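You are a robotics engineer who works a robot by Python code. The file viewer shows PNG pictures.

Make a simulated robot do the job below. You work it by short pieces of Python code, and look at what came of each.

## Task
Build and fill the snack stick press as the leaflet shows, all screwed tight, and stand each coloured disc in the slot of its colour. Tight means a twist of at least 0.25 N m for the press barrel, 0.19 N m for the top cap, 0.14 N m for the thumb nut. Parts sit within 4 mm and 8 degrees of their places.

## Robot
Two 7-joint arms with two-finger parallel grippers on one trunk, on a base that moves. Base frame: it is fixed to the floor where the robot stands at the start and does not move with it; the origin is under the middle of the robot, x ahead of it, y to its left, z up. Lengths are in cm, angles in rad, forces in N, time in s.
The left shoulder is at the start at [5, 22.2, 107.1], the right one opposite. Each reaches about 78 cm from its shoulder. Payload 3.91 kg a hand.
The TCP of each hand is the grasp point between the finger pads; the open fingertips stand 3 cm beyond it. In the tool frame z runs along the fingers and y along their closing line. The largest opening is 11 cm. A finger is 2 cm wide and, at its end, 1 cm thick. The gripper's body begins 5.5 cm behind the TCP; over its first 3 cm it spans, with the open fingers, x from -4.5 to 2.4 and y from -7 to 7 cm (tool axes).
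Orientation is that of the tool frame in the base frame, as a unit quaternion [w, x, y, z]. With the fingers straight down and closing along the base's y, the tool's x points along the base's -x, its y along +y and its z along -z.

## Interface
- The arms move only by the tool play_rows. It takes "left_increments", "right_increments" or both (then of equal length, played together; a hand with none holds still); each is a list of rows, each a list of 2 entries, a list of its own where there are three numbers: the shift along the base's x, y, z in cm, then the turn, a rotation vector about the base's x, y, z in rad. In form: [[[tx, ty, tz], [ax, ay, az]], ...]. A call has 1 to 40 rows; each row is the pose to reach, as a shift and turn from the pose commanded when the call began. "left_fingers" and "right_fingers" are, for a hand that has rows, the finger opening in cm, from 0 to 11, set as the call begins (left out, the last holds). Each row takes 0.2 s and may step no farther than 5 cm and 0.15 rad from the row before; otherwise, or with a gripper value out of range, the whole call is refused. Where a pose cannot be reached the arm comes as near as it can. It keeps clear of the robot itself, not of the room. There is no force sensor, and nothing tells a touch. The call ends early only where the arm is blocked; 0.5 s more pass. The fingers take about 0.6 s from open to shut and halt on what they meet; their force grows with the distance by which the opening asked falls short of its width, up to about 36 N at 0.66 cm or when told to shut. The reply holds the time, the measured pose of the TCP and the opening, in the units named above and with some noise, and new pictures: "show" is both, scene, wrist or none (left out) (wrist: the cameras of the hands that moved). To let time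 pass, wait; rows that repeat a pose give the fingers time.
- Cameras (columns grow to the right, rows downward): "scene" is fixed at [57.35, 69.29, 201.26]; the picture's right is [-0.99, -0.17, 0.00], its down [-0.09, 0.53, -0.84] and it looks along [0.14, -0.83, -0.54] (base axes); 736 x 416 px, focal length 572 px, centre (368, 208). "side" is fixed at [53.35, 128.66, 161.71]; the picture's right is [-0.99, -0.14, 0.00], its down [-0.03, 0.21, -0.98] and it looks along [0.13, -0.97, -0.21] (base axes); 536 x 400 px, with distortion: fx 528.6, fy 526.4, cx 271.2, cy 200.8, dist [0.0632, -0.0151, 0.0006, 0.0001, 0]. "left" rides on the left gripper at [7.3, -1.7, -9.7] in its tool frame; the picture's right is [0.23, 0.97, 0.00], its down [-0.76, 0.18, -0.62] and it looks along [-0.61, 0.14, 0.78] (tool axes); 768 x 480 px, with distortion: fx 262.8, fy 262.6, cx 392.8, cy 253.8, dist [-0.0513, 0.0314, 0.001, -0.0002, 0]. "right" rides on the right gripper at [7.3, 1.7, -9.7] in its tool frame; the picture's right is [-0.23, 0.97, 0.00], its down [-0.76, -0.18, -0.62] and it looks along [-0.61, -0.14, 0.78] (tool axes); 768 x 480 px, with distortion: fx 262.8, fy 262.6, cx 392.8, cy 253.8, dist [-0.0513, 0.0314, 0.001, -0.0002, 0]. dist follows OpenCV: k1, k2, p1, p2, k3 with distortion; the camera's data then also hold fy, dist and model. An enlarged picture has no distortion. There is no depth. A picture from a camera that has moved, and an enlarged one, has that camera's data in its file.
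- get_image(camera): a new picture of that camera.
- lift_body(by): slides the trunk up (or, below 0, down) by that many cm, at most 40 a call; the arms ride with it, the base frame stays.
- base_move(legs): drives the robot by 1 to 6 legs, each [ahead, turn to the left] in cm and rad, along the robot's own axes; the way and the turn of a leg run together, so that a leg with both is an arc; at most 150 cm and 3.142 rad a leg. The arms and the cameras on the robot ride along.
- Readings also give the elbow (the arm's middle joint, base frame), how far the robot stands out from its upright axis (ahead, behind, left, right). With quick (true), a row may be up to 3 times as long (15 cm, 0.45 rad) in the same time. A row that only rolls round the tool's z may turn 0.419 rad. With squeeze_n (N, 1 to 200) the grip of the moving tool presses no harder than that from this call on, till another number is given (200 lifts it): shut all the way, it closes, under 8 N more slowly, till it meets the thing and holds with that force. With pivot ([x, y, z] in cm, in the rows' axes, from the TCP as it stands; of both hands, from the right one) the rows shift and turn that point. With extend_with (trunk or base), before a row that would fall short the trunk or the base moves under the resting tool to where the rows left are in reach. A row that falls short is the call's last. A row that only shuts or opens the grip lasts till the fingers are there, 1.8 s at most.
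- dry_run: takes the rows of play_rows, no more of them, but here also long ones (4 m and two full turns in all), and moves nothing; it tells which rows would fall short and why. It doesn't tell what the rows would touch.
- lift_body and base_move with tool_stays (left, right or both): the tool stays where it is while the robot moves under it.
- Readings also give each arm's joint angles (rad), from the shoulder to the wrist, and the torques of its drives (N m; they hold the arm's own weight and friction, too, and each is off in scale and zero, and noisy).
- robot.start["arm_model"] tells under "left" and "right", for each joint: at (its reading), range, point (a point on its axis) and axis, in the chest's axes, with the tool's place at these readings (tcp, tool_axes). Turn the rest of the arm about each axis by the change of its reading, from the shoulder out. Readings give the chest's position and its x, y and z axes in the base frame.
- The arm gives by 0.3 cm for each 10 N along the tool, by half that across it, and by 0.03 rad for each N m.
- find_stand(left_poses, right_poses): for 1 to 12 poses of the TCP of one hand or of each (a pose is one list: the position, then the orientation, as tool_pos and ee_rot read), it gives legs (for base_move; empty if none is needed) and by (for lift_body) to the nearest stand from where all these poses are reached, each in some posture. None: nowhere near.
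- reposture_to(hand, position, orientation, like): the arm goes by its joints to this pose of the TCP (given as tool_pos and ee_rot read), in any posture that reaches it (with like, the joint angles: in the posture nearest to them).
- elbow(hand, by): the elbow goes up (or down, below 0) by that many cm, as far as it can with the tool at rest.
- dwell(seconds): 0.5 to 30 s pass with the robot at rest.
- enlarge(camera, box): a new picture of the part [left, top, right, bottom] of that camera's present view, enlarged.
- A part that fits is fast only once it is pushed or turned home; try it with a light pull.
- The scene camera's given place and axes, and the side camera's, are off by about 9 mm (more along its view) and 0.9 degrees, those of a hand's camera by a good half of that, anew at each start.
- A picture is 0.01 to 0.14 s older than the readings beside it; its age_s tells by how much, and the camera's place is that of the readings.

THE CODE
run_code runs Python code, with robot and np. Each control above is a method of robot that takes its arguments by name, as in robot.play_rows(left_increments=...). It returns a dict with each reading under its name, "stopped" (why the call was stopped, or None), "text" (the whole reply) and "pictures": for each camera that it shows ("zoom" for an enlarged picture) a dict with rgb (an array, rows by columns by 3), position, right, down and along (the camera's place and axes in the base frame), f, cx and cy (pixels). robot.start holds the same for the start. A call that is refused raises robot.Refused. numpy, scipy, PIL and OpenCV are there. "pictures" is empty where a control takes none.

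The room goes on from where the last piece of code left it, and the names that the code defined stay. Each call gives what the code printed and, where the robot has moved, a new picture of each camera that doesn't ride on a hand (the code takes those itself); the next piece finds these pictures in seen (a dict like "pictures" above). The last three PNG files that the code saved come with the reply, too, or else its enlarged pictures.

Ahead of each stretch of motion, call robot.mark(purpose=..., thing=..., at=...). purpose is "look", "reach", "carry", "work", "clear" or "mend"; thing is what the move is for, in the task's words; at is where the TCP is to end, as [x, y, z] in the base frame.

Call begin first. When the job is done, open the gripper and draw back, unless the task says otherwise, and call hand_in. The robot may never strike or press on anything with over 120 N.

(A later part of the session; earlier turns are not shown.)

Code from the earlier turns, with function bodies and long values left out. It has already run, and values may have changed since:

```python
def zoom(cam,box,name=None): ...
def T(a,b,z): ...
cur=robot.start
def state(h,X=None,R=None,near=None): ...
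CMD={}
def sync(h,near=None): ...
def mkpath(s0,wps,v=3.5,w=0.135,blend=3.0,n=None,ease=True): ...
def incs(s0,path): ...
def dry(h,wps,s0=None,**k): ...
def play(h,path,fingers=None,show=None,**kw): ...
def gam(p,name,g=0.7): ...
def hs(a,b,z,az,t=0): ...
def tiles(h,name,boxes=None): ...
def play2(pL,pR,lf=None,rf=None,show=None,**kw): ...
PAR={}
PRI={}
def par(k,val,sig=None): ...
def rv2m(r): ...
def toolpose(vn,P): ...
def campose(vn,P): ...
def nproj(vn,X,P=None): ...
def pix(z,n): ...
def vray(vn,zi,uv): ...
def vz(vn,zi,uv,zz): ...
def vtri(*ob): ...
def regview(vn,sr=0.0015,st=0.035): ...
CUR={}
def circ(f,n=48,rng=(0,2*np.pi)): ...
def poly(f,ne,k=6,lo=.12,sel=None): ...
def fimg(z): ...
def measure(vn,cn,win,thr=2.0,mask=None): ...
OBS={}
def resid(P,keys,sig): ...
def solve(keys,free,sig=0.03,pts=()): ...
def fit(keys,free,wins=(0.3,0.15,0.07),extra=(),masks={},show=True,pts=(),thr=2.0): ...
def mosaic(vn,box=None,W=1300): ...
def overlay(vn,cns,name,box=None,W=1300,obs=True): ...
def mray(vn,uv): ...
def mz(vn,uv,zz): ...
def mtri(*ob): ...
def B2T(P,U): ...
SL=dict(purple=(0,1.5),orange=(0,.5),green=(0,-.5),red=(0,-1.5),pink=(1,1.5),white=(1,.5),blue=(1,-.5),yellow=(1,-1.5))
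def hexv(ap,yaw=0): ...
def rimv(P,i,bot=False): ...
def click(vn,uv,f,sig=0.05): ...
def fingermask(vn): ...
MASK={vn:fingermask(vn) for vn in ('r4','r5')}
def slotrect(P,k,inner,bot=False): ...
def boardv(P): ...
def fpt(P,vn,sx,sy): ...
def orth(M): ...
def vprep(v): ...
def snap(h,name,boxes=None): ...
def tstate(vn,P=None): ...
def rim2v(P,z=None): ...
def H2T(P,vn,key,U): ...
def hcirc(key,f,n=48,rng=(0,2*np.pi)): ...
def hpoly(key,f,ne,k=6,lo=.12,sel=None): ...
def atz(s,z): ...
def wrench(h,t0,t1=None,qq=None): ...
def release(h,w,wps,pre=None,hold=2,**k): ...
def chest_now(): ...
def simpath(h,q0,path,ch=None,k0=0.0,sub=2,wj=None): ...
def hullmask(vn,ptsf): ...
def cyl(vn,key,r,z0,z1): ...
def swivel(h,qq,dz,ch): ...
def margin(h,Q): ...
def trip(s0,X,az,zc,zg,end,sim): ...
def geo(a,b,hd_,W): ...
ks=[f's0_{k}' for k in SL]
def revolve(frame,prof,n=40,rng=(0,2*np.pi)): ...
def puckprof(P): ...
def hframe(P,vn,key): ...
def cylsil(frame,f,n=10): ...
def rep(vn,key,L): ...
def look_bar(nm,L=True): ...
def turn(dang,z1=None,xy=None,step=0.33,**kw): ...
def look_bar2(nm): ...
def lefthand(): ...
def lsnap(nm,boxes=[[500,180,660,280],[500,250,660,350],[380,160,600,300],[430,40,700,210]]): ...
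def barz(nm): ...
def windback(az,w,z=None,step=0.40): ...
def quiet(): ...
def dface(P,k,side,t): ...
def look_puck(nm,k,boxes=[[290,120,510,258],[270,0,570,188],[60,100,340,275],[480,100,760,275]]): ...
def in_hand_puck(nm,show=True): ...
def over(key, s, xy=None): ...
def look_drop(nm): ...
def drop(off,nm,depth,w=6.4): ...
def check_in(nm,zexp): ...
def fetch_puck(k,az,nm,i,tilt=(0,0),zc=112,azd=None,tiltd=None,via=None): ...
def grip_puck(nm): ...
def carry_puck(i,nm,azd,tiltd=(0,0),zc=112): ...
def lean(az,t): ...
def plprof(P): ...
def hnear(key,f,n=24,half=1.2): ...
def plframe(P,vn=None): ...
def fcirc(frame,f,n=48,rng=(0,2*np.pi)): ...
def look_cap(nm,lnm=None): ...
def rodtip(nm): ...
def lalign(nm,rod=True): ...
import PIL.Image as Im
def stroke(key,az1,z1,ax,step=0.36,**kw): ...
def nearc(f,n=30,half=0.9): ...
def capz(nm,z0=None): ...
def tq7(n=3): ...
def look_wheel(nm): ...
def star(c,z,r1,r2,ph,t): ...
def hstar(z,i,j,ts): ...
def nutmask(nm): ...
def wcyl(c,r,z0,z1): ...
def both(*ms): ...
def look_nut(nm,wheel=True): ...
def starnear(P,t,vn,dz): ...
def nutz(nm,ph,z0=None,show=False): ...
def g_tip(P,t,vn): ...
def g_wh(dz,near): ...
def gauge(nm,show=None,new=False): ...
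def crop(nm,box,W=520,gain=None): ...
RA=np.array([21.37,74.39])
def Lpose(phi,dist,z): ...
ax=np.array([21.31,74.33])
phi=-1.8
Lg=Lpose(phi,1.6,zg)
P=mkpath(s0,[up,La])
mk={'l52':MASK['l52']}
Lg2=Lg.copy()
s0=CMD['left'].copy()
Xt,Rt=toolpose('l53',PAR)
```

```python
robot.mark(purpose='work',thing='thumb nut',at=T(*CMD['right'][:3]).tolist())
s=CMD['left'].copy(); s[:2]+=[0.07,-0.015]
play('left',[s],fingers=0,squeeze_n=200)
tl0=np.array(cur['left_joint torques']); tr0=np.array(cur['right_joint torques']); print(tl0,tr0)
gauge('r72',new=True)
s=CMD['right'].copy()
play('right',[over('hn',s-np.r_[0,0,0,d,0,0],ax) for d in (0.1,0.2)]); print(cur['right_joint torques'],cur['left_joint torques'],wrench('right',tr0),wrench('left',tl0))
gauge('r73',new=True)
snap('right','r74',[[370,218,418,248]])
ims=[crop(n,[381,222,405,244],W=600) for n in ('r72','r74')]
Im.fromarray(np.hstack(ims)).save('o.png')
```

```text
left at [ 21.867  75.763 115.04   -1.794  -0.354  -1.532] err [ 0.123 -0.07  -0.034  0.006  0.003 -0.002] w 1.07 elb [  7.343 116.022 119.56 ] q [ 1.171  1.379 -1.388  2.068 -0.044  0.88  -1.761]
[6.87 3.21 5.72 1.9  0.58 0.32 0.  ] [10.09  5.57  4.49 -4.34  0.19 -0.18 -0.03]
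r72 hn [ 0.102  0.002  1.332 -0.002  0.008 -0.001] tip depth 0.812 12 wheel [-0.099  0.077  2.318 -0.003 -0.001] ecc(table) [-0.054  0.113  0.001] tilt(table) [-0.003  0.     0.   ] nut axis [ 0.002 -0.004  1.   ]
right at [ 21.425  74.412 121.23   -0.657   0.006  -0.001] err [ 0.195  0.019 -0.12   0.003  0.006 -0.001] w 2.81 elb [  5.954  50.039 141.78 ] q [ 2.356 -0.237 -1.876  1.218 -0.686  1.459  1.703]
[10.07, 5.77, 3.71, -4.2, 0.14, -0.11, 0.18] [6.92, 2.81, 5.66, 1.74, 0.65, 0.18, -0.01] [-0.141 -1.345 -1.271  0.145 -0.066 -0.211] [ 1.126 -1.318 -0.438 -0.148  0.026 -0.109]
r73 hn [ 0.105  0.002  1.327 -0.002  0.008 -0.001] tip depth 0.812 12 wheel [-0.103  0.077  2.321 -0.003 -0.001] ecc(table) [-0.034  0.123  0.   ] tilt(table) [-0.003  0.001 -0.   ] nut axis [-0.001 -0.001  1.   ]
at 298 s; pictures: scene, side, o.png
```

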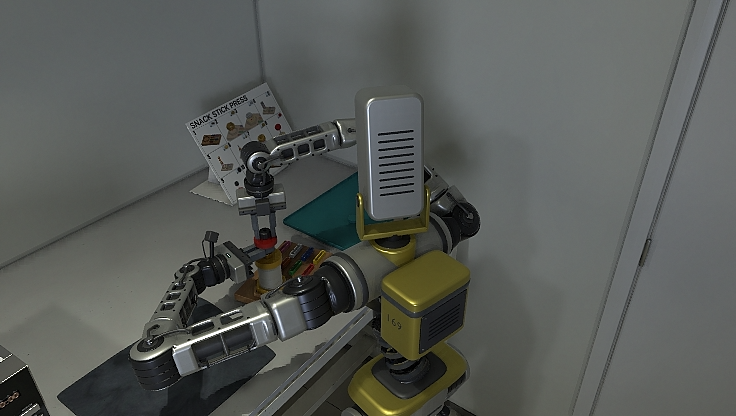

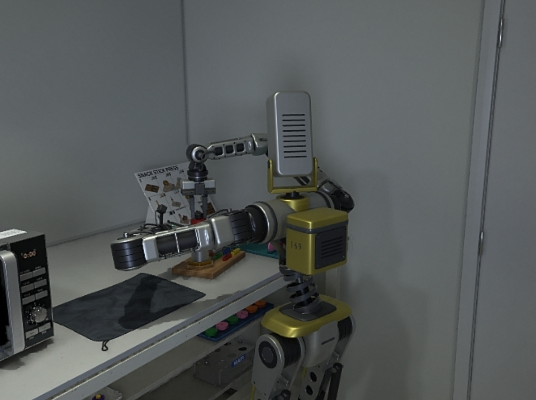

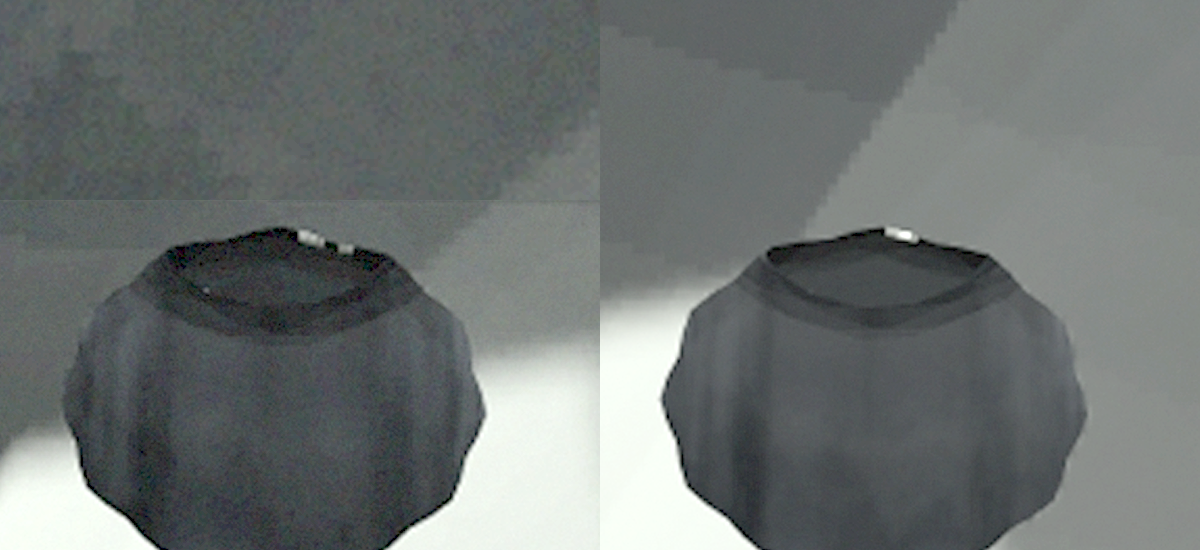

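```python
s=CMD['right'].copy()
play('right',[over('hn',s-np.r_[0,0,0,d,0,0],ax) for d in (0.15,0.3)]); print(cur['right_joint torques'],cur['left_joint torques'],wrench('right',tr0),wrench('left',tl0))
gauge('r75',new=True)
snap('right','r76',[[370,218,418,248]])
ims=[crop(n,[381,222,405,244],W=600) for n in ('r74','r76')]
Im.fromarray(np.hstack(ims)).save('o.png')
```

```text
right at [ 21.456  74.417 121.25   -0.963   0.003  -0.003] err [ 0.205 -0.    -0.1   -0.003  0.003 -0.003] w 2.81 elb [  5.082  50.844 142.57 ] q [ 2.391 -0.251 -1.923  1.211 -0.625  1.44   1.972]
[10.11, 6.0, 4.28, -4.69, 0.24, -0.1, 0.15] [6.49, 3.41, 5.82, 1.85, 0.67, 0.24, -0.08] [ 0.664 -0.233  0.699 -0.008  0.189 -0.18 ] [-0.467  0.421 -0.372 -0.244 -0.024  0.215]
r75 hn [ 0.104  0.002  1.328 -0.002  0.008 -0.002] tip depth 0.812 12 wheel [-0.103  0.079  2.329 -0.001 -0.002] ecc(table) [0.005 0.13  0.   ] tilt(table) [-0.002  0.     0.   ] nut axis [ 0.003 -0.002  1.   ]
at 299 s; pictures: scene, side, o.png
```

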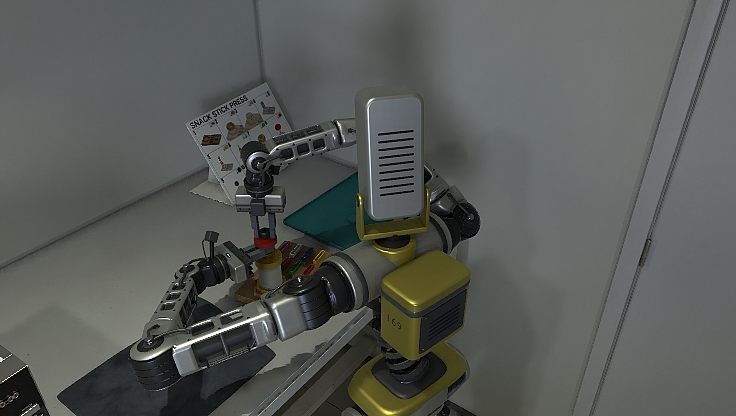

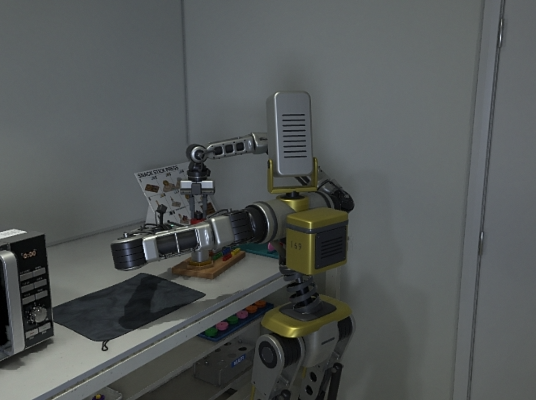

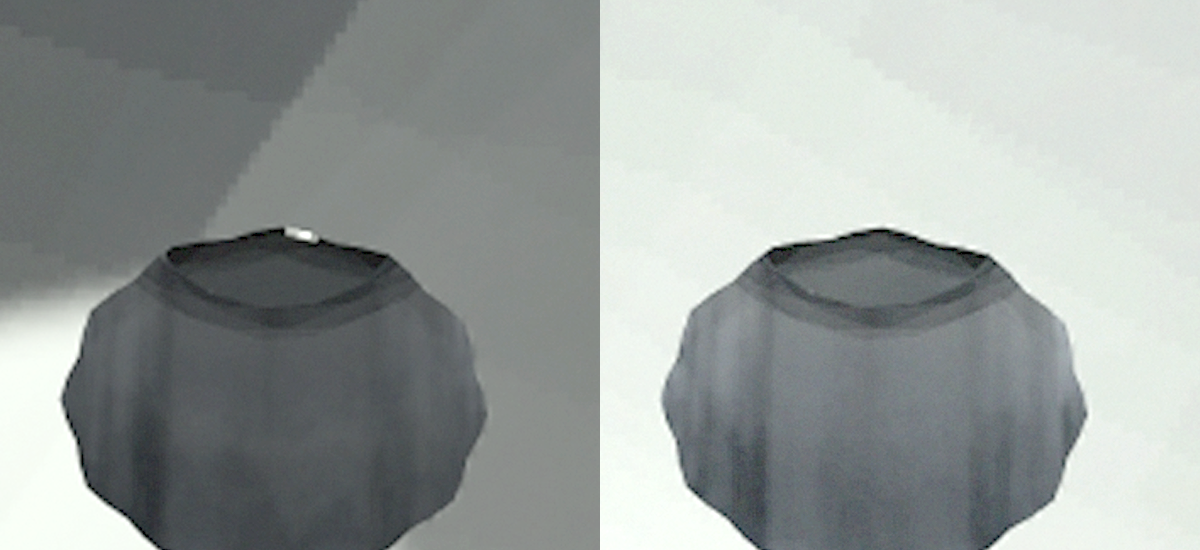

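```python
sL=CMD['left'].copy(); sR=CMD['right'].copy()
eL=atz(sL,114.42); eR=atz(sR,122.15)
play2([sL,sL,sL+(eL-sL)*0.6,eL,eL],[sR,sR,sR+(eR-sR)*0.3,sR+(eR-sR)*0.7,eR],1.7,None)
print(state('left',near=-1.8)-CMD['left'],state('right',near=-1)-CMD['right'],wrench('left',tl0),wrench('right',tr0))
snap('left','l54',[[280,120,510,290],[200,150,400,300]]); PRI['v_l54']=(np.zeros(6),np.array([.002]*3+[.15]*3))
overlay('l54',['whT','whB','capT','bossT','s0_purple','s0_white','s0_pink'],'o1.png',box=[200,110,510,300],W=1100)
zoom('scene',[225,222,295,272],'o2.png')
```

```text
left at [ 21.737  75.978 114.53   -1.799  -0.361  -1.532] err [-0.007  0.145  0.11   0.001 -0.004 -0.002] w 1.67 elb [  7.311 115.973 119.29 ] q [ 1.157  1.374 -1.391  2.061 -0.042  0.887 -1.778]
right at [ 21.242  74.578 121.83   -0.963   0.003  -0.005] err [-0.01   0.161 -0.32  -0.003  0.003 -0.005] w 2.81 elb [  4.943  50.718 142.29 ] q [ 2.398 -0.251 -1.918  1.201 -0.621  1.454  1.97 ]
[-0.007  0.145  0.11   0.001 -0.004 -0.002] [-0.01   0.161 -0.32  -0.003  0.003 -0.005] [ 0.22  -1.416 -3.647  0.067  0.078 -0.107] [ 1.155 -1.054  7.926 -0.149  0.267 -0.07 ]
at 301 s; pictures: scene, side, o1.png, o2.png
```

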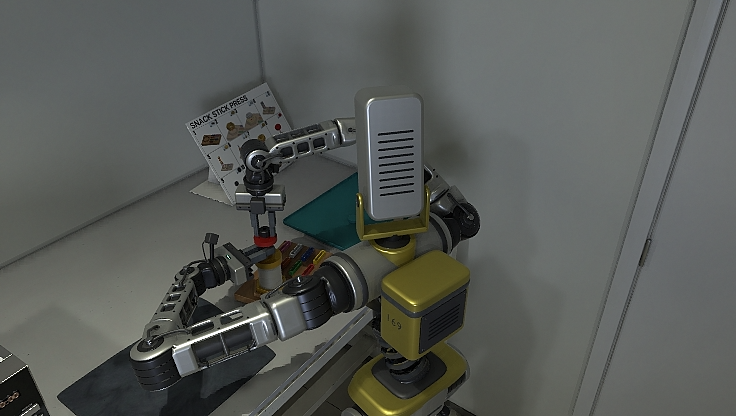

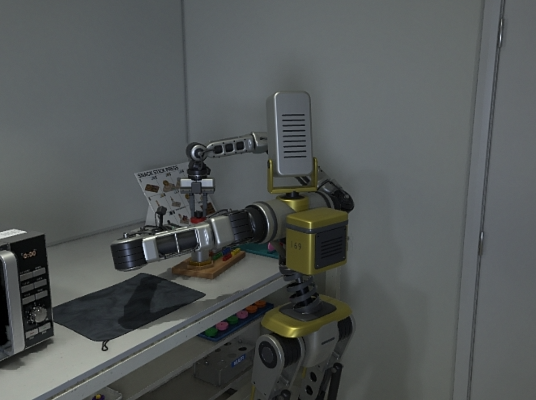

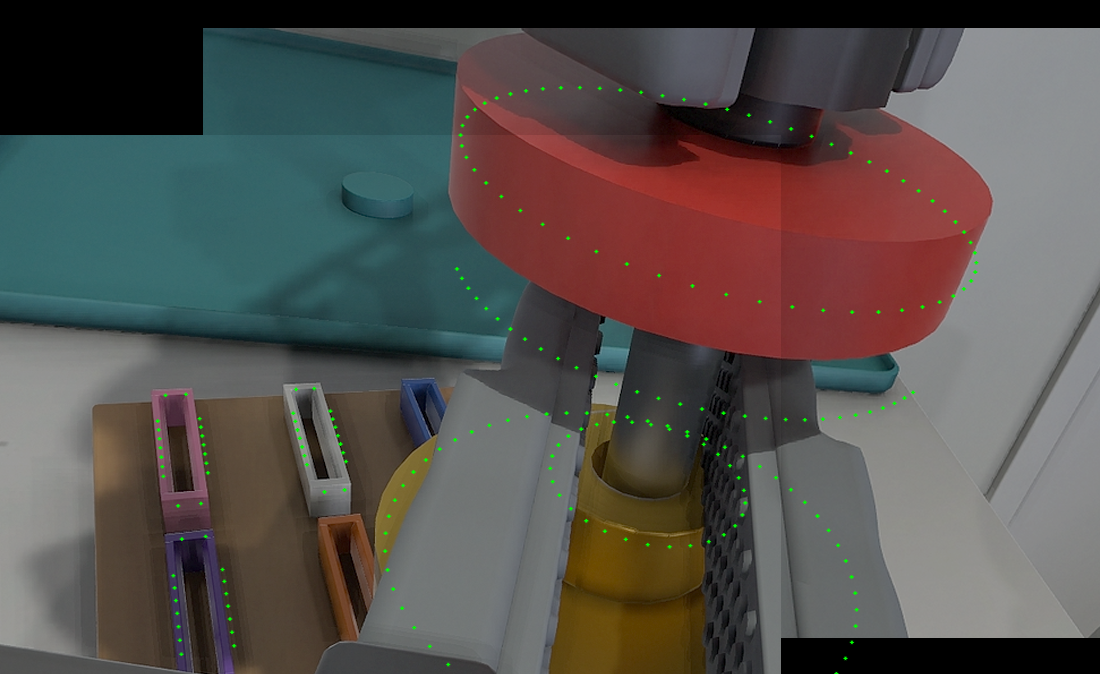

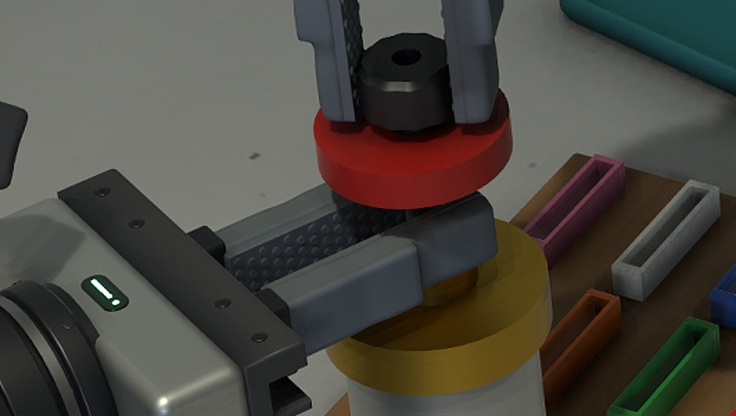

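```python
play('left',[CMD['left'].copy()],fingers=0)
sL=CMD['left'].copy(); sR=CMD['right'].copy()
pL=[atz(sL,114.2),atz(sL,114.0)]
pR=[over('hn',atz(sR,z)-np.r_[0,0,0,d,0,0],ax) for z,d in ((122.35,0.05),(122.62,0.16),(122.62,0.29),(122.62,0.42))]
play2(pL,pR)
print(cur['right_joint torques'],cur['left_joint torques'],wrench('left',tl0),wrench('right',tr0))
gauge('r77',new=True)
snap('right','r78',[[370,218,418,248]])
ims=[crop(n,[381,222,405,244],W=600) for n in ('r76','r78')]
Im.fromarray(np.hstack(ims)).save('o.png')
zoom('scene',[225,222,295,272],'o2.png')
```

```text
left at [ 21.679  75.96  114.47   -1.8    -0.362  -1.529] err [-0.065  0.127  0.05  -0.    -0.005  0.001] w 1.08 elb [  7.271 116.143 119.52 ] q [ 1.159  1.372 -1.391  2.061 -0.045  0.888 -1.773]
left at [ 21.697  75.969 114.48   -1.814  -0.379  -1.53 ] err [-0.047  0.136  0.48  -0.014 -0.022  0.   ] w 1.05 elb [  7.786 115.898 119.2  ] q [ 1.159  1.368 -1.388  2.058 -0.042  0.895 -1.778]
right at [ 21.376  74.533 122.01   -1.373  -0.001  -0.006] err [ 0.083  0.101 -0.61   0.007 -0.001 -0.006] w 2.81 elb [  4.03   51.849 143.88 ] q [ 2.461 -0.281 -2.002  1.187 -0.51   1.428  2.318]
[15.81, 12.55, 6.37, -10.51, 0.21, -0.07, 0.35] [2.67, 3.46, 1.49, 0.78, -1.38, -0.96, -0.09] [ -0.914  -3.069 -13.942  -0.017  -0.081   0.772] [ 3.512 -0.586 21.786  0.026  0.691 -0.382]
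r77 hn [0.102 0.005 1.35  0.001 0.001 0.013] tip depth 0.816 12 wheel [-0.098  0.092  2.333  0.001 -0.003] ecc(table) [ 0.069  0.116 -0.001] tilt(table) [-0.003 -0.001  0.   ] nut axis [0.003 0.006 1.   ]
at 303 s; pictures: scene, side, o.png, o2.png
```

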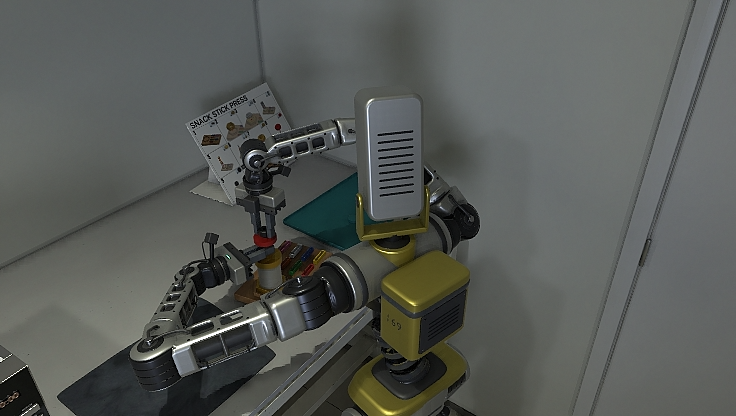

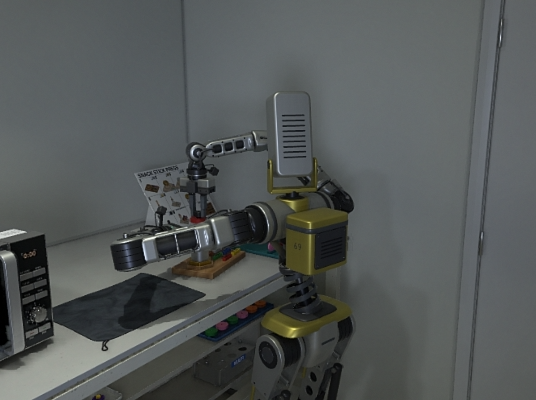

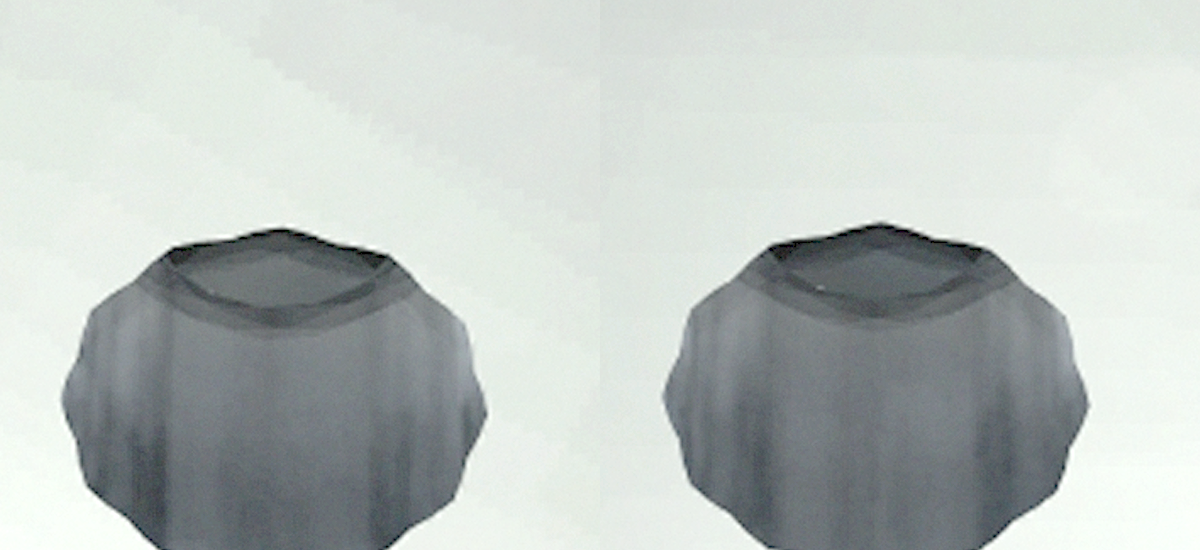

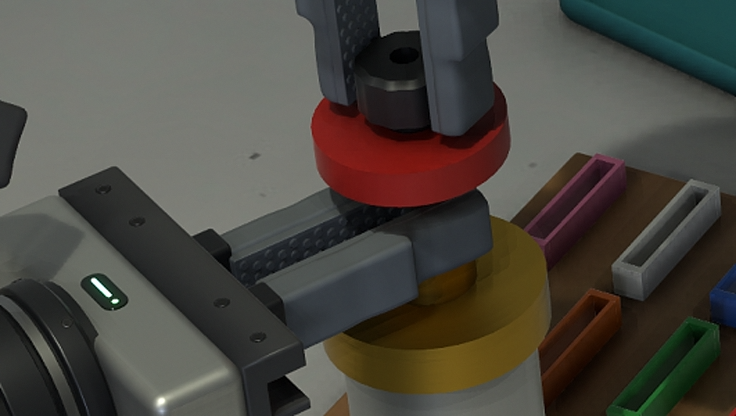

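```python
robot.mark(purpose='clear',thing='plunger rod',at=T(*Lpose(phi,16,116.5)[:3]).tolist())
sL=CMD['left'].copy(); sR=CMD['right'].copy()
def back(d,z):
    e=sL.copy(); e[:2]-=d*np.array([np.cos(phi),np.sin(phi)]); e[2]=z; return e
pL=[atz(sL,114.2),atz(sL,114.75),back(0.5,115.05),back(2.5,115.1),back(5.5,115.15),back(9,115.6),back(12,116.1),back(13.7,116.4),back(14.4,116.5)]
eR=sR.copy(); eR[3]=-1.37
pR=[atz(eR,z) for z in (121.85,121.7,121.65,121.6,121.45,120.9,120.0,119.3,118.95)]
play2(pL,pR,2.4,None)
print(cur['right_joint torques'],wrench('right',tr0))
snap('left','l55',[[300,60,520,260],[340,90,440,152],[200,120,440,270]]); PRI['v_l55']=(np.zeros(6),np.array([.002]*3+[.15]*3))
PAR['whT']=np.array([21.37,74.39,115.43])
overlay('l55',['whT','whB','capT','bossT','capnear']+ks,'o1.png',box=[200,60,520,270],W=1200)
```

```text
left at [ 24.999  89.916 116.62   -1.799  -0.355  -1.527] err [-0.017  0.059  0.12   0.001  0.002  0.003] w 2.38 elb [  2.627 118.    122.04 ] q [ 1.134  1.567 -1.316  1.749 -0.003  1.389 -1.751]
right at [ 21.421  74.511 119.12   -1.366   0.     -0.004] err [ 0.128  0.078  0.17   0.004  0.    -0.004] w 2.81 elb [  4.361  51.657 142.88 ] q [ 2.433 -0.281 -2.023  1.257 -0.534  1.344  2.335]
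[7.54, 5.66, 2.37, -3.99, -0.02, -0.13, -0.05] [ 5.251 -2.083 -5.18   0.239  0.845  0.018]
at 305 s; pictures: scene, side, o1.png
```

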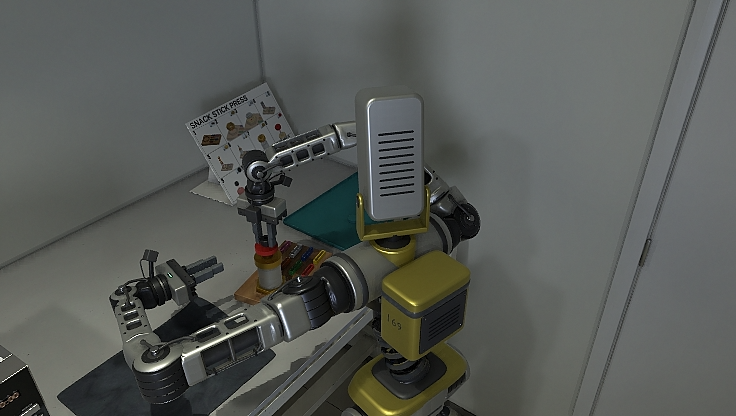

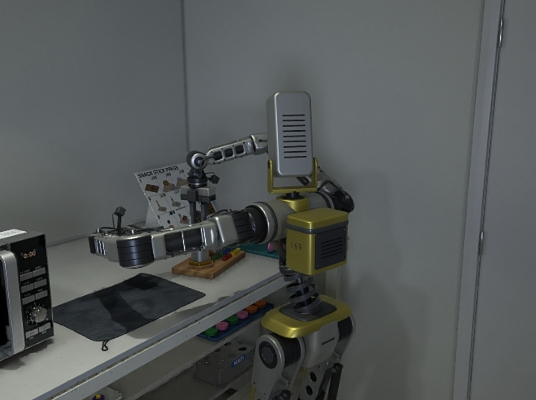

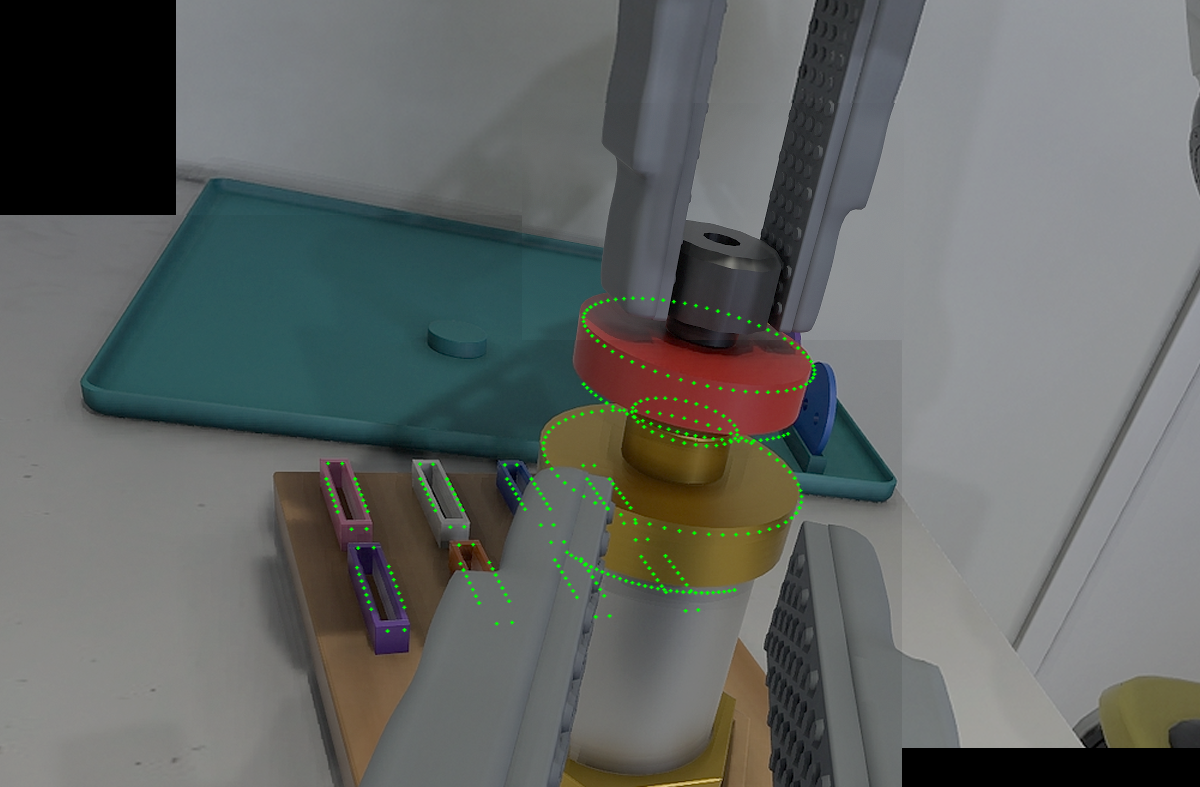

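```python
print(SL)
for c in SL: print(c,PAR['d_'+c])
order=['purple','orange','green','red','pink','white','blue','yellow']
def slotc(c): return np.asarray(slotrect(PAR,c,0)).mean(0)
for c in order: print(c,slotc(c))
print({k:PAR[k] for k in PAR if k.startswith('s') or k.startswith('d')  and not k.startswith('d_')})
import re
print([k for k in CUR if 'purple' in k])
```

```text
{'purple': (0, 1.5), 'orange': (0, 0.5), 'green': (0, -0.5), 'red': (0, -1.5), 'pink': (1, 1.5), 'white': (1, 0.5), 'blue': (1, -0.5), 'yellow': (1, -1.5)}
purple [ 4.967 36.32   0.003]
orange [ 4.992 21.299 -0.001]
green [11.97  21.311  0.003]
red [11.95  36.329  0.002]
pink [11.925 43.812  0.005]
white [11.951 28.798  0.001]
blue [ 4.958 43.811  0.   ]
yellow [ 4.975 28.777  0.001]
purple [ 28.972  66.494 102.519]
orange [ 25.276  65.649 102.519]
green [ 21.58   64.804 102.519]
red [ 17.884  63.959 102.519]
pink [ 30.486  59.876 102.519]
white [ 26.79   59.03  102.519]
blue [ 23.094  58.185 102.519]
yellow [ 19.398  57.34  102.519]
{'slot': array([ -9.404, -16.194,   3.792,   2.7  ,   0.562,   0.3  ,   1.179]), 'die': array([ 25.009,  34.196, 100.834,   2.845]), 'dieh': array([0.212]), 'disc': array([  2.834,   0.406, 102.241]), 'dl_pink': array([-0.001]), 'dl_red': array([-0.]), 'dl_white': array([0.005]), 'dl_green': array([0.002]), 'dl_blue': array([-0.001]), 'dl_purple': array([0.003]), 'dl_yellow': array([0.006]), 'dl_orange': array([-0.])}
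['s0_purple', 's1_purple', 'df_purple', 'db_purple']
at 305 s; pictures: none, as the robot has not moved
```

```python
AZP=-np.pi/2; AZS=PAR['base'][2]-np.pi/2
def pickpose(c,z): d=PAR['d_'+c]; return np.array([d[0],d[1],z,AZP+d[2],0,0])
def slotpose(c,z): p=slotc(c); return np.array([p[0],p[1],z,PAR['base'][2]-np.pi/2,0,0])
q=np.array(cur['right_joint angles']); s=CMD['right'].copy()
legs=[[atz(s,122),np.array([17,62,121.5,-1.43,0,0]),pickpose('purple',114),pickpose('purple',106.1)]]
for i,c in enumerate(order):
    legs.append([pickpose(c,113.2),slotpose(c,113.2),slotpose(c,108.0)])
    if i<7: legs.append([slotpose(c,112),pickpose(order[i+1],111.5),pickpose(order[i+1],106.1)])
for L in legs:
    P=mkpath(s,L); Q=simpath('right',q,P); q=Q[-1,:7]; s=P[-1]
    print(len(P),np.round(s[:3],1),'q',np.round(q,2),'max q7',Q[:,6].max().round(2),'q4',Q[:,3].max().round(2),'elbow',np.round(Q[-1,7:10],1),'min b',Q[:,8].min().round(1),Q[:,10].max().round(2))
print(dry('right',legs[0]+legs[1]))
```

```text
16 [  5.   36.3 106.1] q [ 2.59  1.26 -2.54  2.45 -1.38  1.39  2.36] max q7 2.36 q4 2.45 elbow [-16.3  17.4 129.9] min b 17.4 0.0
16 [ 29.   66.5 108. ] q [ 2.04 -0.13 -2.07  1.24 -0.91  1.26  2.26] max q7 2.42 q4 2.44 elbow [ 10.7  45.5 134.7] min b 17.5 0.0
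18 [  5.   21.3 106.1] q [ 2.72  1.71 -2.54  2.09 -1.59  1.79  1.79] max q7 2.31 q4 2.14 elbow [-22.9  17.3 118.8] min b 16.8 0.0
19 [ 25.3  65.6 108. ] q [ 2.12 -0.06 -2.08  1.46 -0.91  1.18  2.35] max q7 2.35 q4 2.15 elbow [  9.5  43.6 136.9] min b 16.8 0.0
17 [ 12.   21.3 106.1] q [ 2.49  1.31 -2.54  1.88 -1.39  1.45  1.79] max q7 2.34 q4 1.99 elbow [-16.4  17.  128.3] min b 17.0 0.0
17 [ 21.6  64.8 108. ] q [ 2.18  0.01 -2.07  1.66 -0.94  1.12  2.45] max q7 2.45 q4 2.02 elbow [  8.3  41.8 138.4] min b 17.1 0.0
12 [ 12.   36.3 106.1] q [ 2.44  0.99 -2.49  2.2  -1.28  1.22  2.29] max q7 2.44 q4 2.2 elbow [ -9.8  19.9 134.5] min b 19.9 0.0
13 [ 17.9  64.  108. ] q [ 2.25  0.06 -2.08  1.83 -0.93  1.05  2.53] max q7 2.53 q4 2.19 elbow [  6.8  40.8 140.2] min b 19.9 0.0
10 [ 11.9  43.8 106.1] q [ 2.41  0.72 -2.42  2.26 -1.19  1.06  2.51] max q7 2.51 q4 2.26 elbow [ -4.5  24.3 138.6] min b 24.2 0.0
12 [ 30.5  59.9 108. ] q [ 2.06  0.02 -2.13  1.3  -0.92  1.24  2.14] max q7 2.48 q4 2.25 elbow [ 10.   41.2 135.2] min b 24.2 0.0
14 [ 12.   28.8 106.1] q [ 2.48  1.19 -2.54  2.07 -1.34  1.35  2.04] max q7 2.19 q4 2.07 elbow [-14.1  17.8 130.9] min b 17.8 0.0
14 [ 26.8  59.  108. ] q [ 2.12  0.11 -2.13  1.52 -0.95  1.19  2.24] max q7 2.24 q4 2.06 elbow [  8.6  38.8 136.7] min b 17.9 0.0
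11 [  5.   43.8 106.1] q [ 2.52  0.85 -2.45  2.48 -1.24  1.1   2.62] max q7 2.62 q4 2.48 elbow [ -8.4  22.2 138. ] min b 22.0 0.03
11 [ 23.1  58.2 108. ] q [ 2.19  0.17 -2.15  1.71 -0.96  1.12  2.32] max q7 2.59 q4 2.48 elbow [  6.9  37.3 138.5] min b 22.0 0.02
14 [  5.   28.8 106.1] q [ 2.65  1.56 -2.54  2.29 -1.49  1.65  2.07] max q7 2.32 q4 2.29 elbow [-21.2  16.8 122.6] min b 16.8 0.0
14 [ 19.4  57.3 108. ] q [ 2.23  0.25 -2.13  1.88 -1.01  1.1   2.42] max q7 2.42 q4 2.28 elbow [  5.5  35.2 139.2] min b 16.8 0.0
30 rows: every row is in reach
[[ 21.277  74.387 120.813  -1.37    0.      0.   ]
 [ 20.306  71.576 121.885  -1.384   0.      0.   ]
 [ 19.199  68.369 121.756  -1.399   0.      0.   ]
 [ 18.092  65.162 121.627  -1.415   0.      0.   ]
 [ 16.913  61.995 121.326  -1.43    0.      0.   ]
 [ 15.576  58.961 120.612  -1.446   0.      0.   ]
 [ 14.183  55.988 119.744  -1.462   0.      0.   ]
 [ 12.791  53.016 118.876  -1.478   0.      0.   ]
 [ 11.398  50.044 118.008  -1.494   0.      0.   ]
 [ 10.005  47.072 117.14   -1.51    0.      0.   ]
 [  8.613  44.1   116.272  -1.526   0.      0.   ]
 [  7.22   41.128 115.404  -1.542   0.      0.   ]
 [  5.838  38.178 114.462  -1.558   0.      0.   ]
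 [  4.999  36.389 111.884  -1.567   0.      0.   ]
 [  4.967  36.32  108.494  -1.568   0.      0.   ]
 [  4.967  36.32  110.126  -1.568   0.      0.   ]
 [  5.895  37.486 112.932  -1.559   0.      0.   ]
 [  7.987  40.116 113.2    -1.54    0.      0.   ]
 [ 10.1    42.773 113.2    -1.52    0.      0.   ]
 [ 12.214  45.429 113.2    -1.501   0.      0.   ]
 [ 14.328  48.086 113.2    -1.481   0.      0.   ]
 [ 16.441  50.743 113.2    -1.462   0.      0.   ]
 [ 18.555  53.4   113.2    -1.442   0.      0.   ]
 [ 20.668  56.056 113.2    -1.423   0.      0.   ]
 [ 22.782  58.713 113.2    -1.403   0.      0.   ]
 [ 24.896  61.37  113.2    -1.384   0.      0.   ]
 [ 27.009  64.027 113.2    -1.364   0.      0.   ]
 [ 28.818  66.301 111.87   -1.347   0.      0.   ]
 [ 28.972  66.494 109.188  -1.346   0.      0.   ]
 [ 28.972  66.494 108.     -1.346   0.      0.   ]]
at 305 s; pictures: scene, side
```

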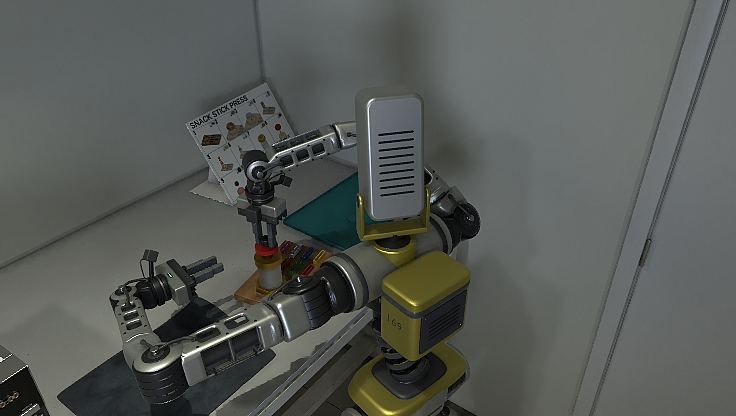

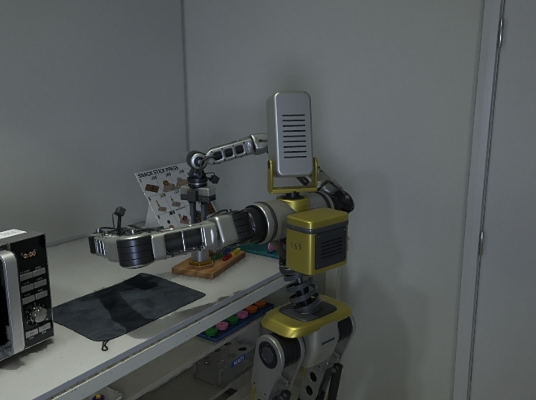

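```python
s=CMD['right'].copy(); s[2]=119.05
robot.mark(purpose='clear',thing='thumb nut',at=T(21.3,74.4,122).tolist())
robot.mark(purpose='reach',thing='purple disc',at=T(*pickpose('purple',106.1)[:3]).tolist())
OFFP=np.array([-0.08,-0.12,0,0,0,0])
wps=[atz(s,122.4),np.array([17,62,121.8,-1.43,0,0]),pickpose('purple',114)+OFFP,pickpose('purple',109.0)+OFFP]
play('right',[s]*2+list(mkpath(s,wps,blend=2.0)),fingers=3.9)
snap('right','r79',[[280,130,510,290],[345,170,445,270],[200,20,600,270]]); PRI['v_r79']=(np.zeros(6),np.array([.002]*3+[.1]*3))
overlay('r79',['df_purple','db_purple','df_yellow','db_yellow','df_red','db_red','df_white','db_white'],'o1.png',box=[200,20,600,300],W=1200)
snap('left','l56',[[300,60,520,260],[370,90,470,152],[200,120,440,270]]); PRI['v_l56']=(np.zeros(6),np.array([.002]*3+[.15]*3))
overlay('l56',['whT','whB','capT'],'o2.png',box=[300,60,520,270],W=900)
```

```text
right at [  4.911  36.229 108.89   -1.564   0.002  -0.004] err [ 0.024  0.028 -0.11   0.003  0.002 -0.004] w 3.9 elb [-16.521  17.257 127.29 ] q [ 2.384  1.342 -2.169  2.428 -1.314  1.576  2.365]
at 309 s; pictures: scene, side, o1.png, o2.png
```

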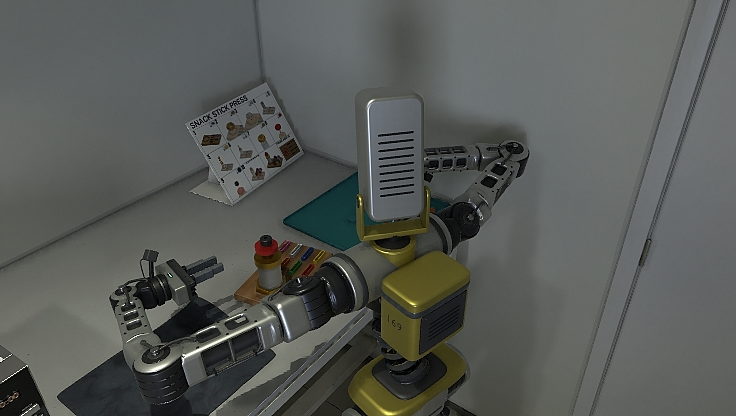

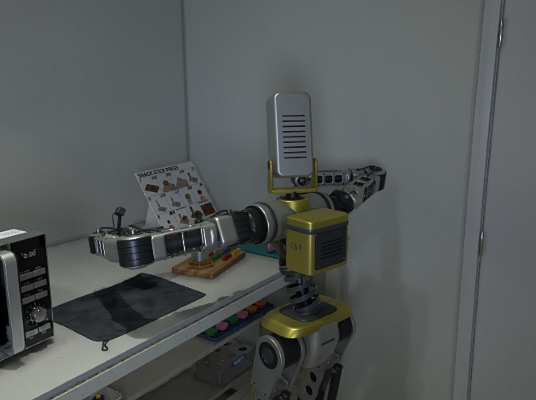

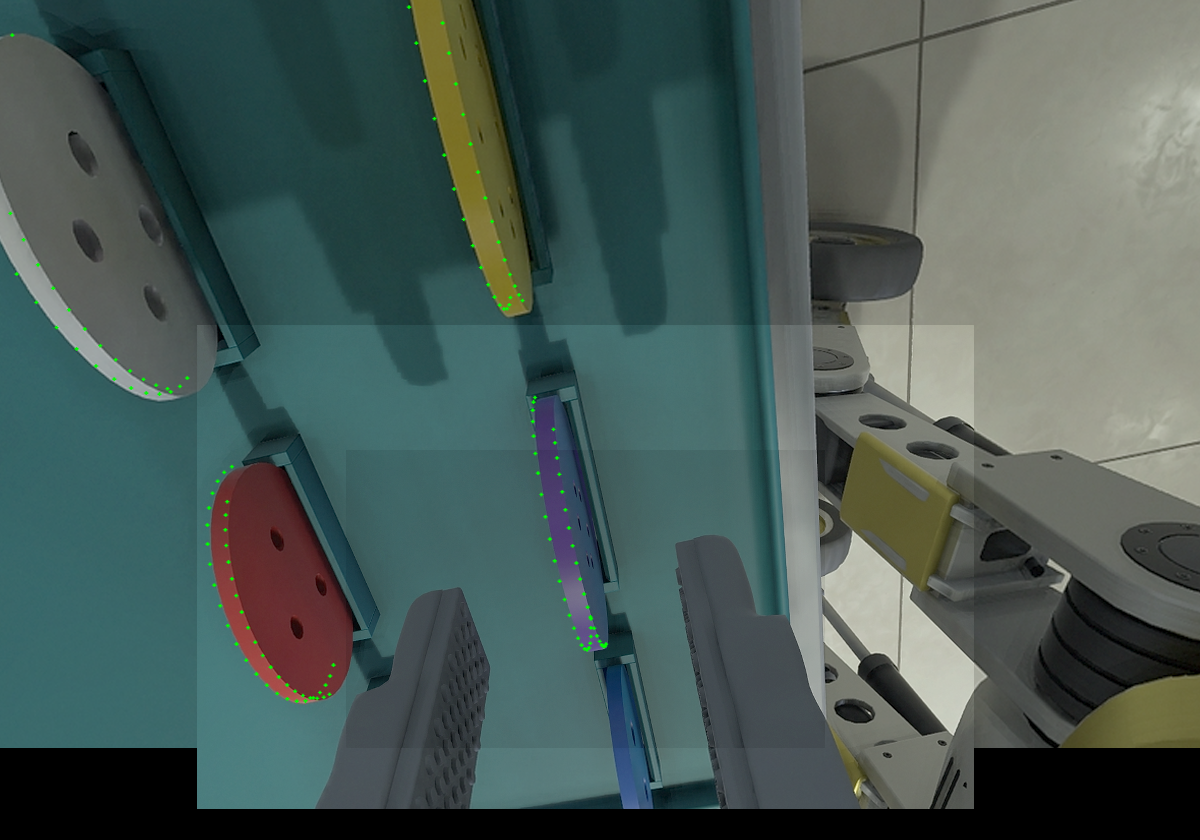

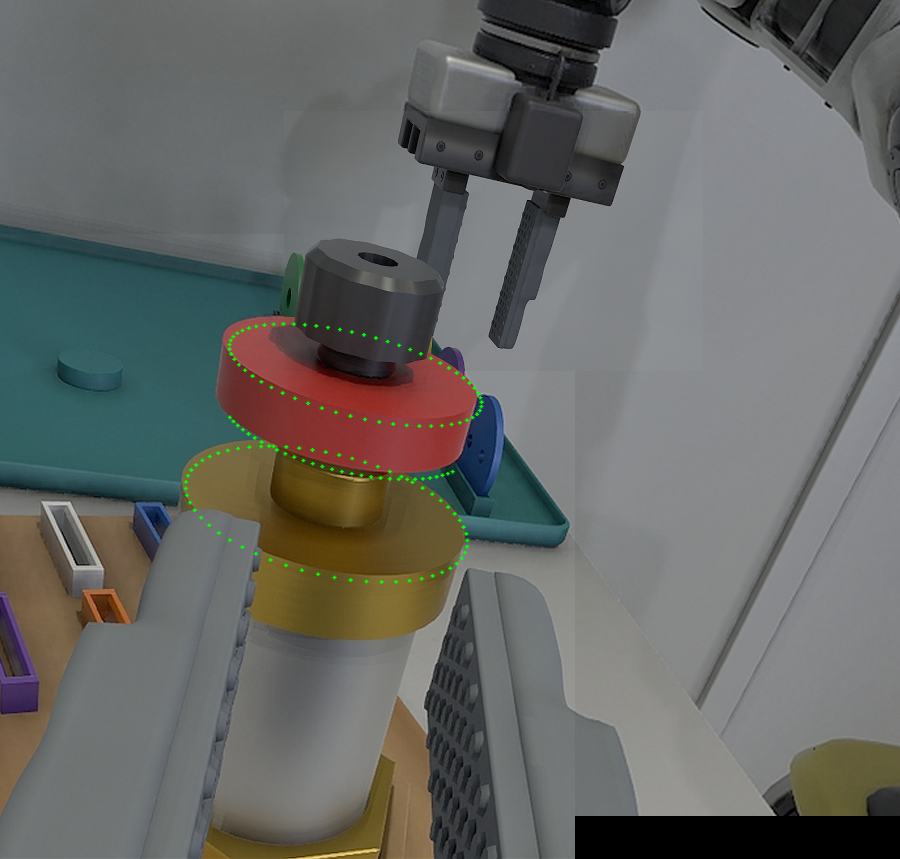

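```python
RDI,TDI=2.834,0.406
def dmask(nm,c,sd):
    def m(n,X):
        d=PAR['d_'+c]; cam=campose(nm,PAR)[0]; cen=np.array([d[0],d[1],PAR['disc'][2]]); nn=np.array([np.cos(d[2]),np.sin(d[2]),0])
        face=(cam-X)@nn*sd>0; rad=X-cen; rad=rad-np.outer(rad@nn,nn); rim=np.einsum('ij,ij->i',cam-X,rad)>0.5
        return MASK[nm](n,X)&(face|rim)
    return m
def fit_tray(nm,cols,show=True):
    keys=[(nm,f'd{x}_{c}') for c in cols for x in 'fb']; mk={(nm,f'd{x}_{c}'):dmask(nm,c,sd) for c in cols for x,sd in (('f',1),('b',-1))}
    fit(keys,['v_'+nm],wins=(0.18,0.1,0.05),masks=mk,show=show); return keys
keys=fit_tray('r79',['purple','yellow','red','white'])
print(tstate('r79'),CMD['right'])
overlay('r79',[k[1] for k in keys],'o1.png',box=[200,20,500,300],W=1000)
```

```text
median resid 0.0042 n 125
  v_r79 [ 0.0001  0.0001 -0.0004  0.024  -0.083   0.0162] +- [0.002 0.002 0.001 0.012 0.024 0.028]
[  4.877  36.24  108.904  -1.564   0.001  -0.003] [  4.887  36.2   109.     -1.568   0.      0.   ]
at 309 s; pictures: o1.png
```

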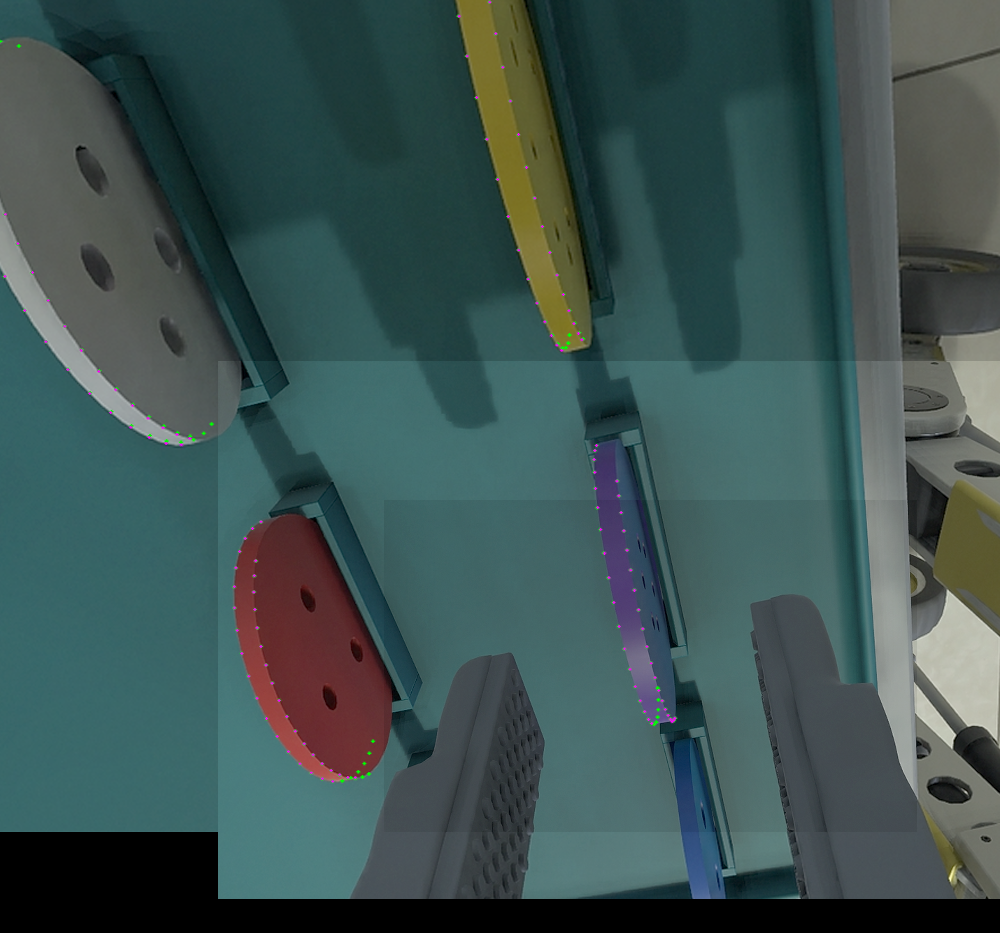

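```python
def descend_grip(c,nm):
    s=CMD['right'].copy(); off=tstate(nm)-s; off[3:]=0; G=pickpose(c,106.1)-np.clip(off,-0.25,0.25)
    play('right',[s+(G-s)*np.array([u2,u2,u,u2,0,0]) for u,u2 in ((0.3,0.7),(0.75,1),(1,1))],fingers=1.8)
    play('right',[G],fingers=0,squeeze_n=20); return G
G=descend_grip('purple','r79')
def hdisc(P,vn):
    Xt,Rt=toolpose(vn,P); h=P['hd']; return Xt+Rt@h[:3],Rt@rv2m([h[3],0,h[4]])
def g_hd(sd):
    def g(P,t,vn):
        o,R=hdisc(P,vn); th=2*np.pi*t; return o+np.stack([RDI*np.cos(th),sd*TDI/2+0*t,RDI*np.sin(th)],1)@R.T
    return g
CUR['hd_p']=(g_hd(1),(np.arange(72)+.5)/72); CUR['hd_m']=(g_hd(-1),(np.arange(72)+.5)/72)
def hdmask(nm,sd):
    def m(n,X):
        o,R=hdisc(PAR,nm); cam=campose(nm,PAR)[0]; nn=R[:,1]; rad=X-o; rad=rad-np.outer(rad@nn,nn)
        rim=np.einsum('ij,ij->i',cam-X,rad)>0.5; face=(cam-X)@nn*sd>0; zt=(X-o)@R[:,2]; xt=(X-o)@R[:,0]
        return (rim|(face&(xt>1.2)))&((xt>1.25)|(zt<-2.0)&rim)
    return m
def fit_held(nm,z0=3.86,wins=(0.15,0.08,0.04)):
    par('hd',[0,0,z0,0,0],[.4,.05,.4,.02,.02])
    fit([(nm,'hd_p'),(nm,'hd_m')],['hd'],wins=wins,masks={(nm,'hd_p'):hdmask(nm,1),(nm,'hd_m'):hdmask(nm,-1)},show=False)
    o,R=hdisc(PAR,nm); print('hd',PAR['hd'],'n',len(OBS[(nm,'hd_p')]),len(OBS[(nm,'hd_m')]),'centre',o,'normal',R[:,1]); return o,R
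snap('right','r80',[[280,130,510,290],[345,150,445,270]]); PRI['v_r80']=(np.zeros(6),np.array([.002]*3+[.1]*3))
fit_held('r80')
overlay('r80',['hd_p','hd_m'],'o1.png',box=[320,140,470,280],W=1000)
```

```text
right at [  4.96   36.376 106.27   -1.564   0.002  -0.004] err [-0.017  0.096  0.074  0.003  0.002 -0.004] w 1.78 elb [-16.226  16.779 126.16 ] q [ 2.211  1.36  -2.119  2.449 -1.431  1.527  2.381]
right at [  4.964  36.367 106.24   -1.564   0.004  -0.005] err [-0.012  0.087  0.044  0.003  0.004 -0.005] w 0.32 elb [-16.226  16.779 126.16 ] q [ 2.211  1.361 -2.119  2.449 -1.433  1.527  2.381]
Traceback (most recent call last):
  File "code33", line 57, in measure
    g,t=CUR[cn]; v=VIEWS[vn]; X=g(PAR,t,vn); n0,dep=nproj(vn,X); n1,_=nproj(vn,g(PAR,t+1e-4,vn)); tg=n1-n0; tg/=np.linalg.norm(tg,axis=1)[:,None]+1e-15; nr=np.stack([tg[:,1],-tg[:,0]],1)
                                ~^^^^^^^^^^
  File "code164", line 10, in g
    o,R=hdisc(P,vn); th=2*np.pi*t; return o+np.stack([RDI*np.cos(th),sd*TDI/2+0*t,RDI*np.sin(th)],1)@R.T
        ~~~~~^^^^^^
  File "code164", line 7, in hdisc
    Xt,Rt=toolpose(vn,P); h=P['hd']; return Xt+Rt@h[:3],Rt@rv2m([h[3],0,h[4]])
                                                           ~~~~^^^^^^^^^^^^^^^
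  File "code33", line 16, in rv2m
    t=np.sqrt(r@r); return np.eye(3) if t<1e-12 else rotm(r/t,t)
              ~^~
TypeError: unsupported operand type(s) for @: 'list' and 'list'
at 312 s; pictures: scene, side, 861_zoom.png, 862_zoom.png
```

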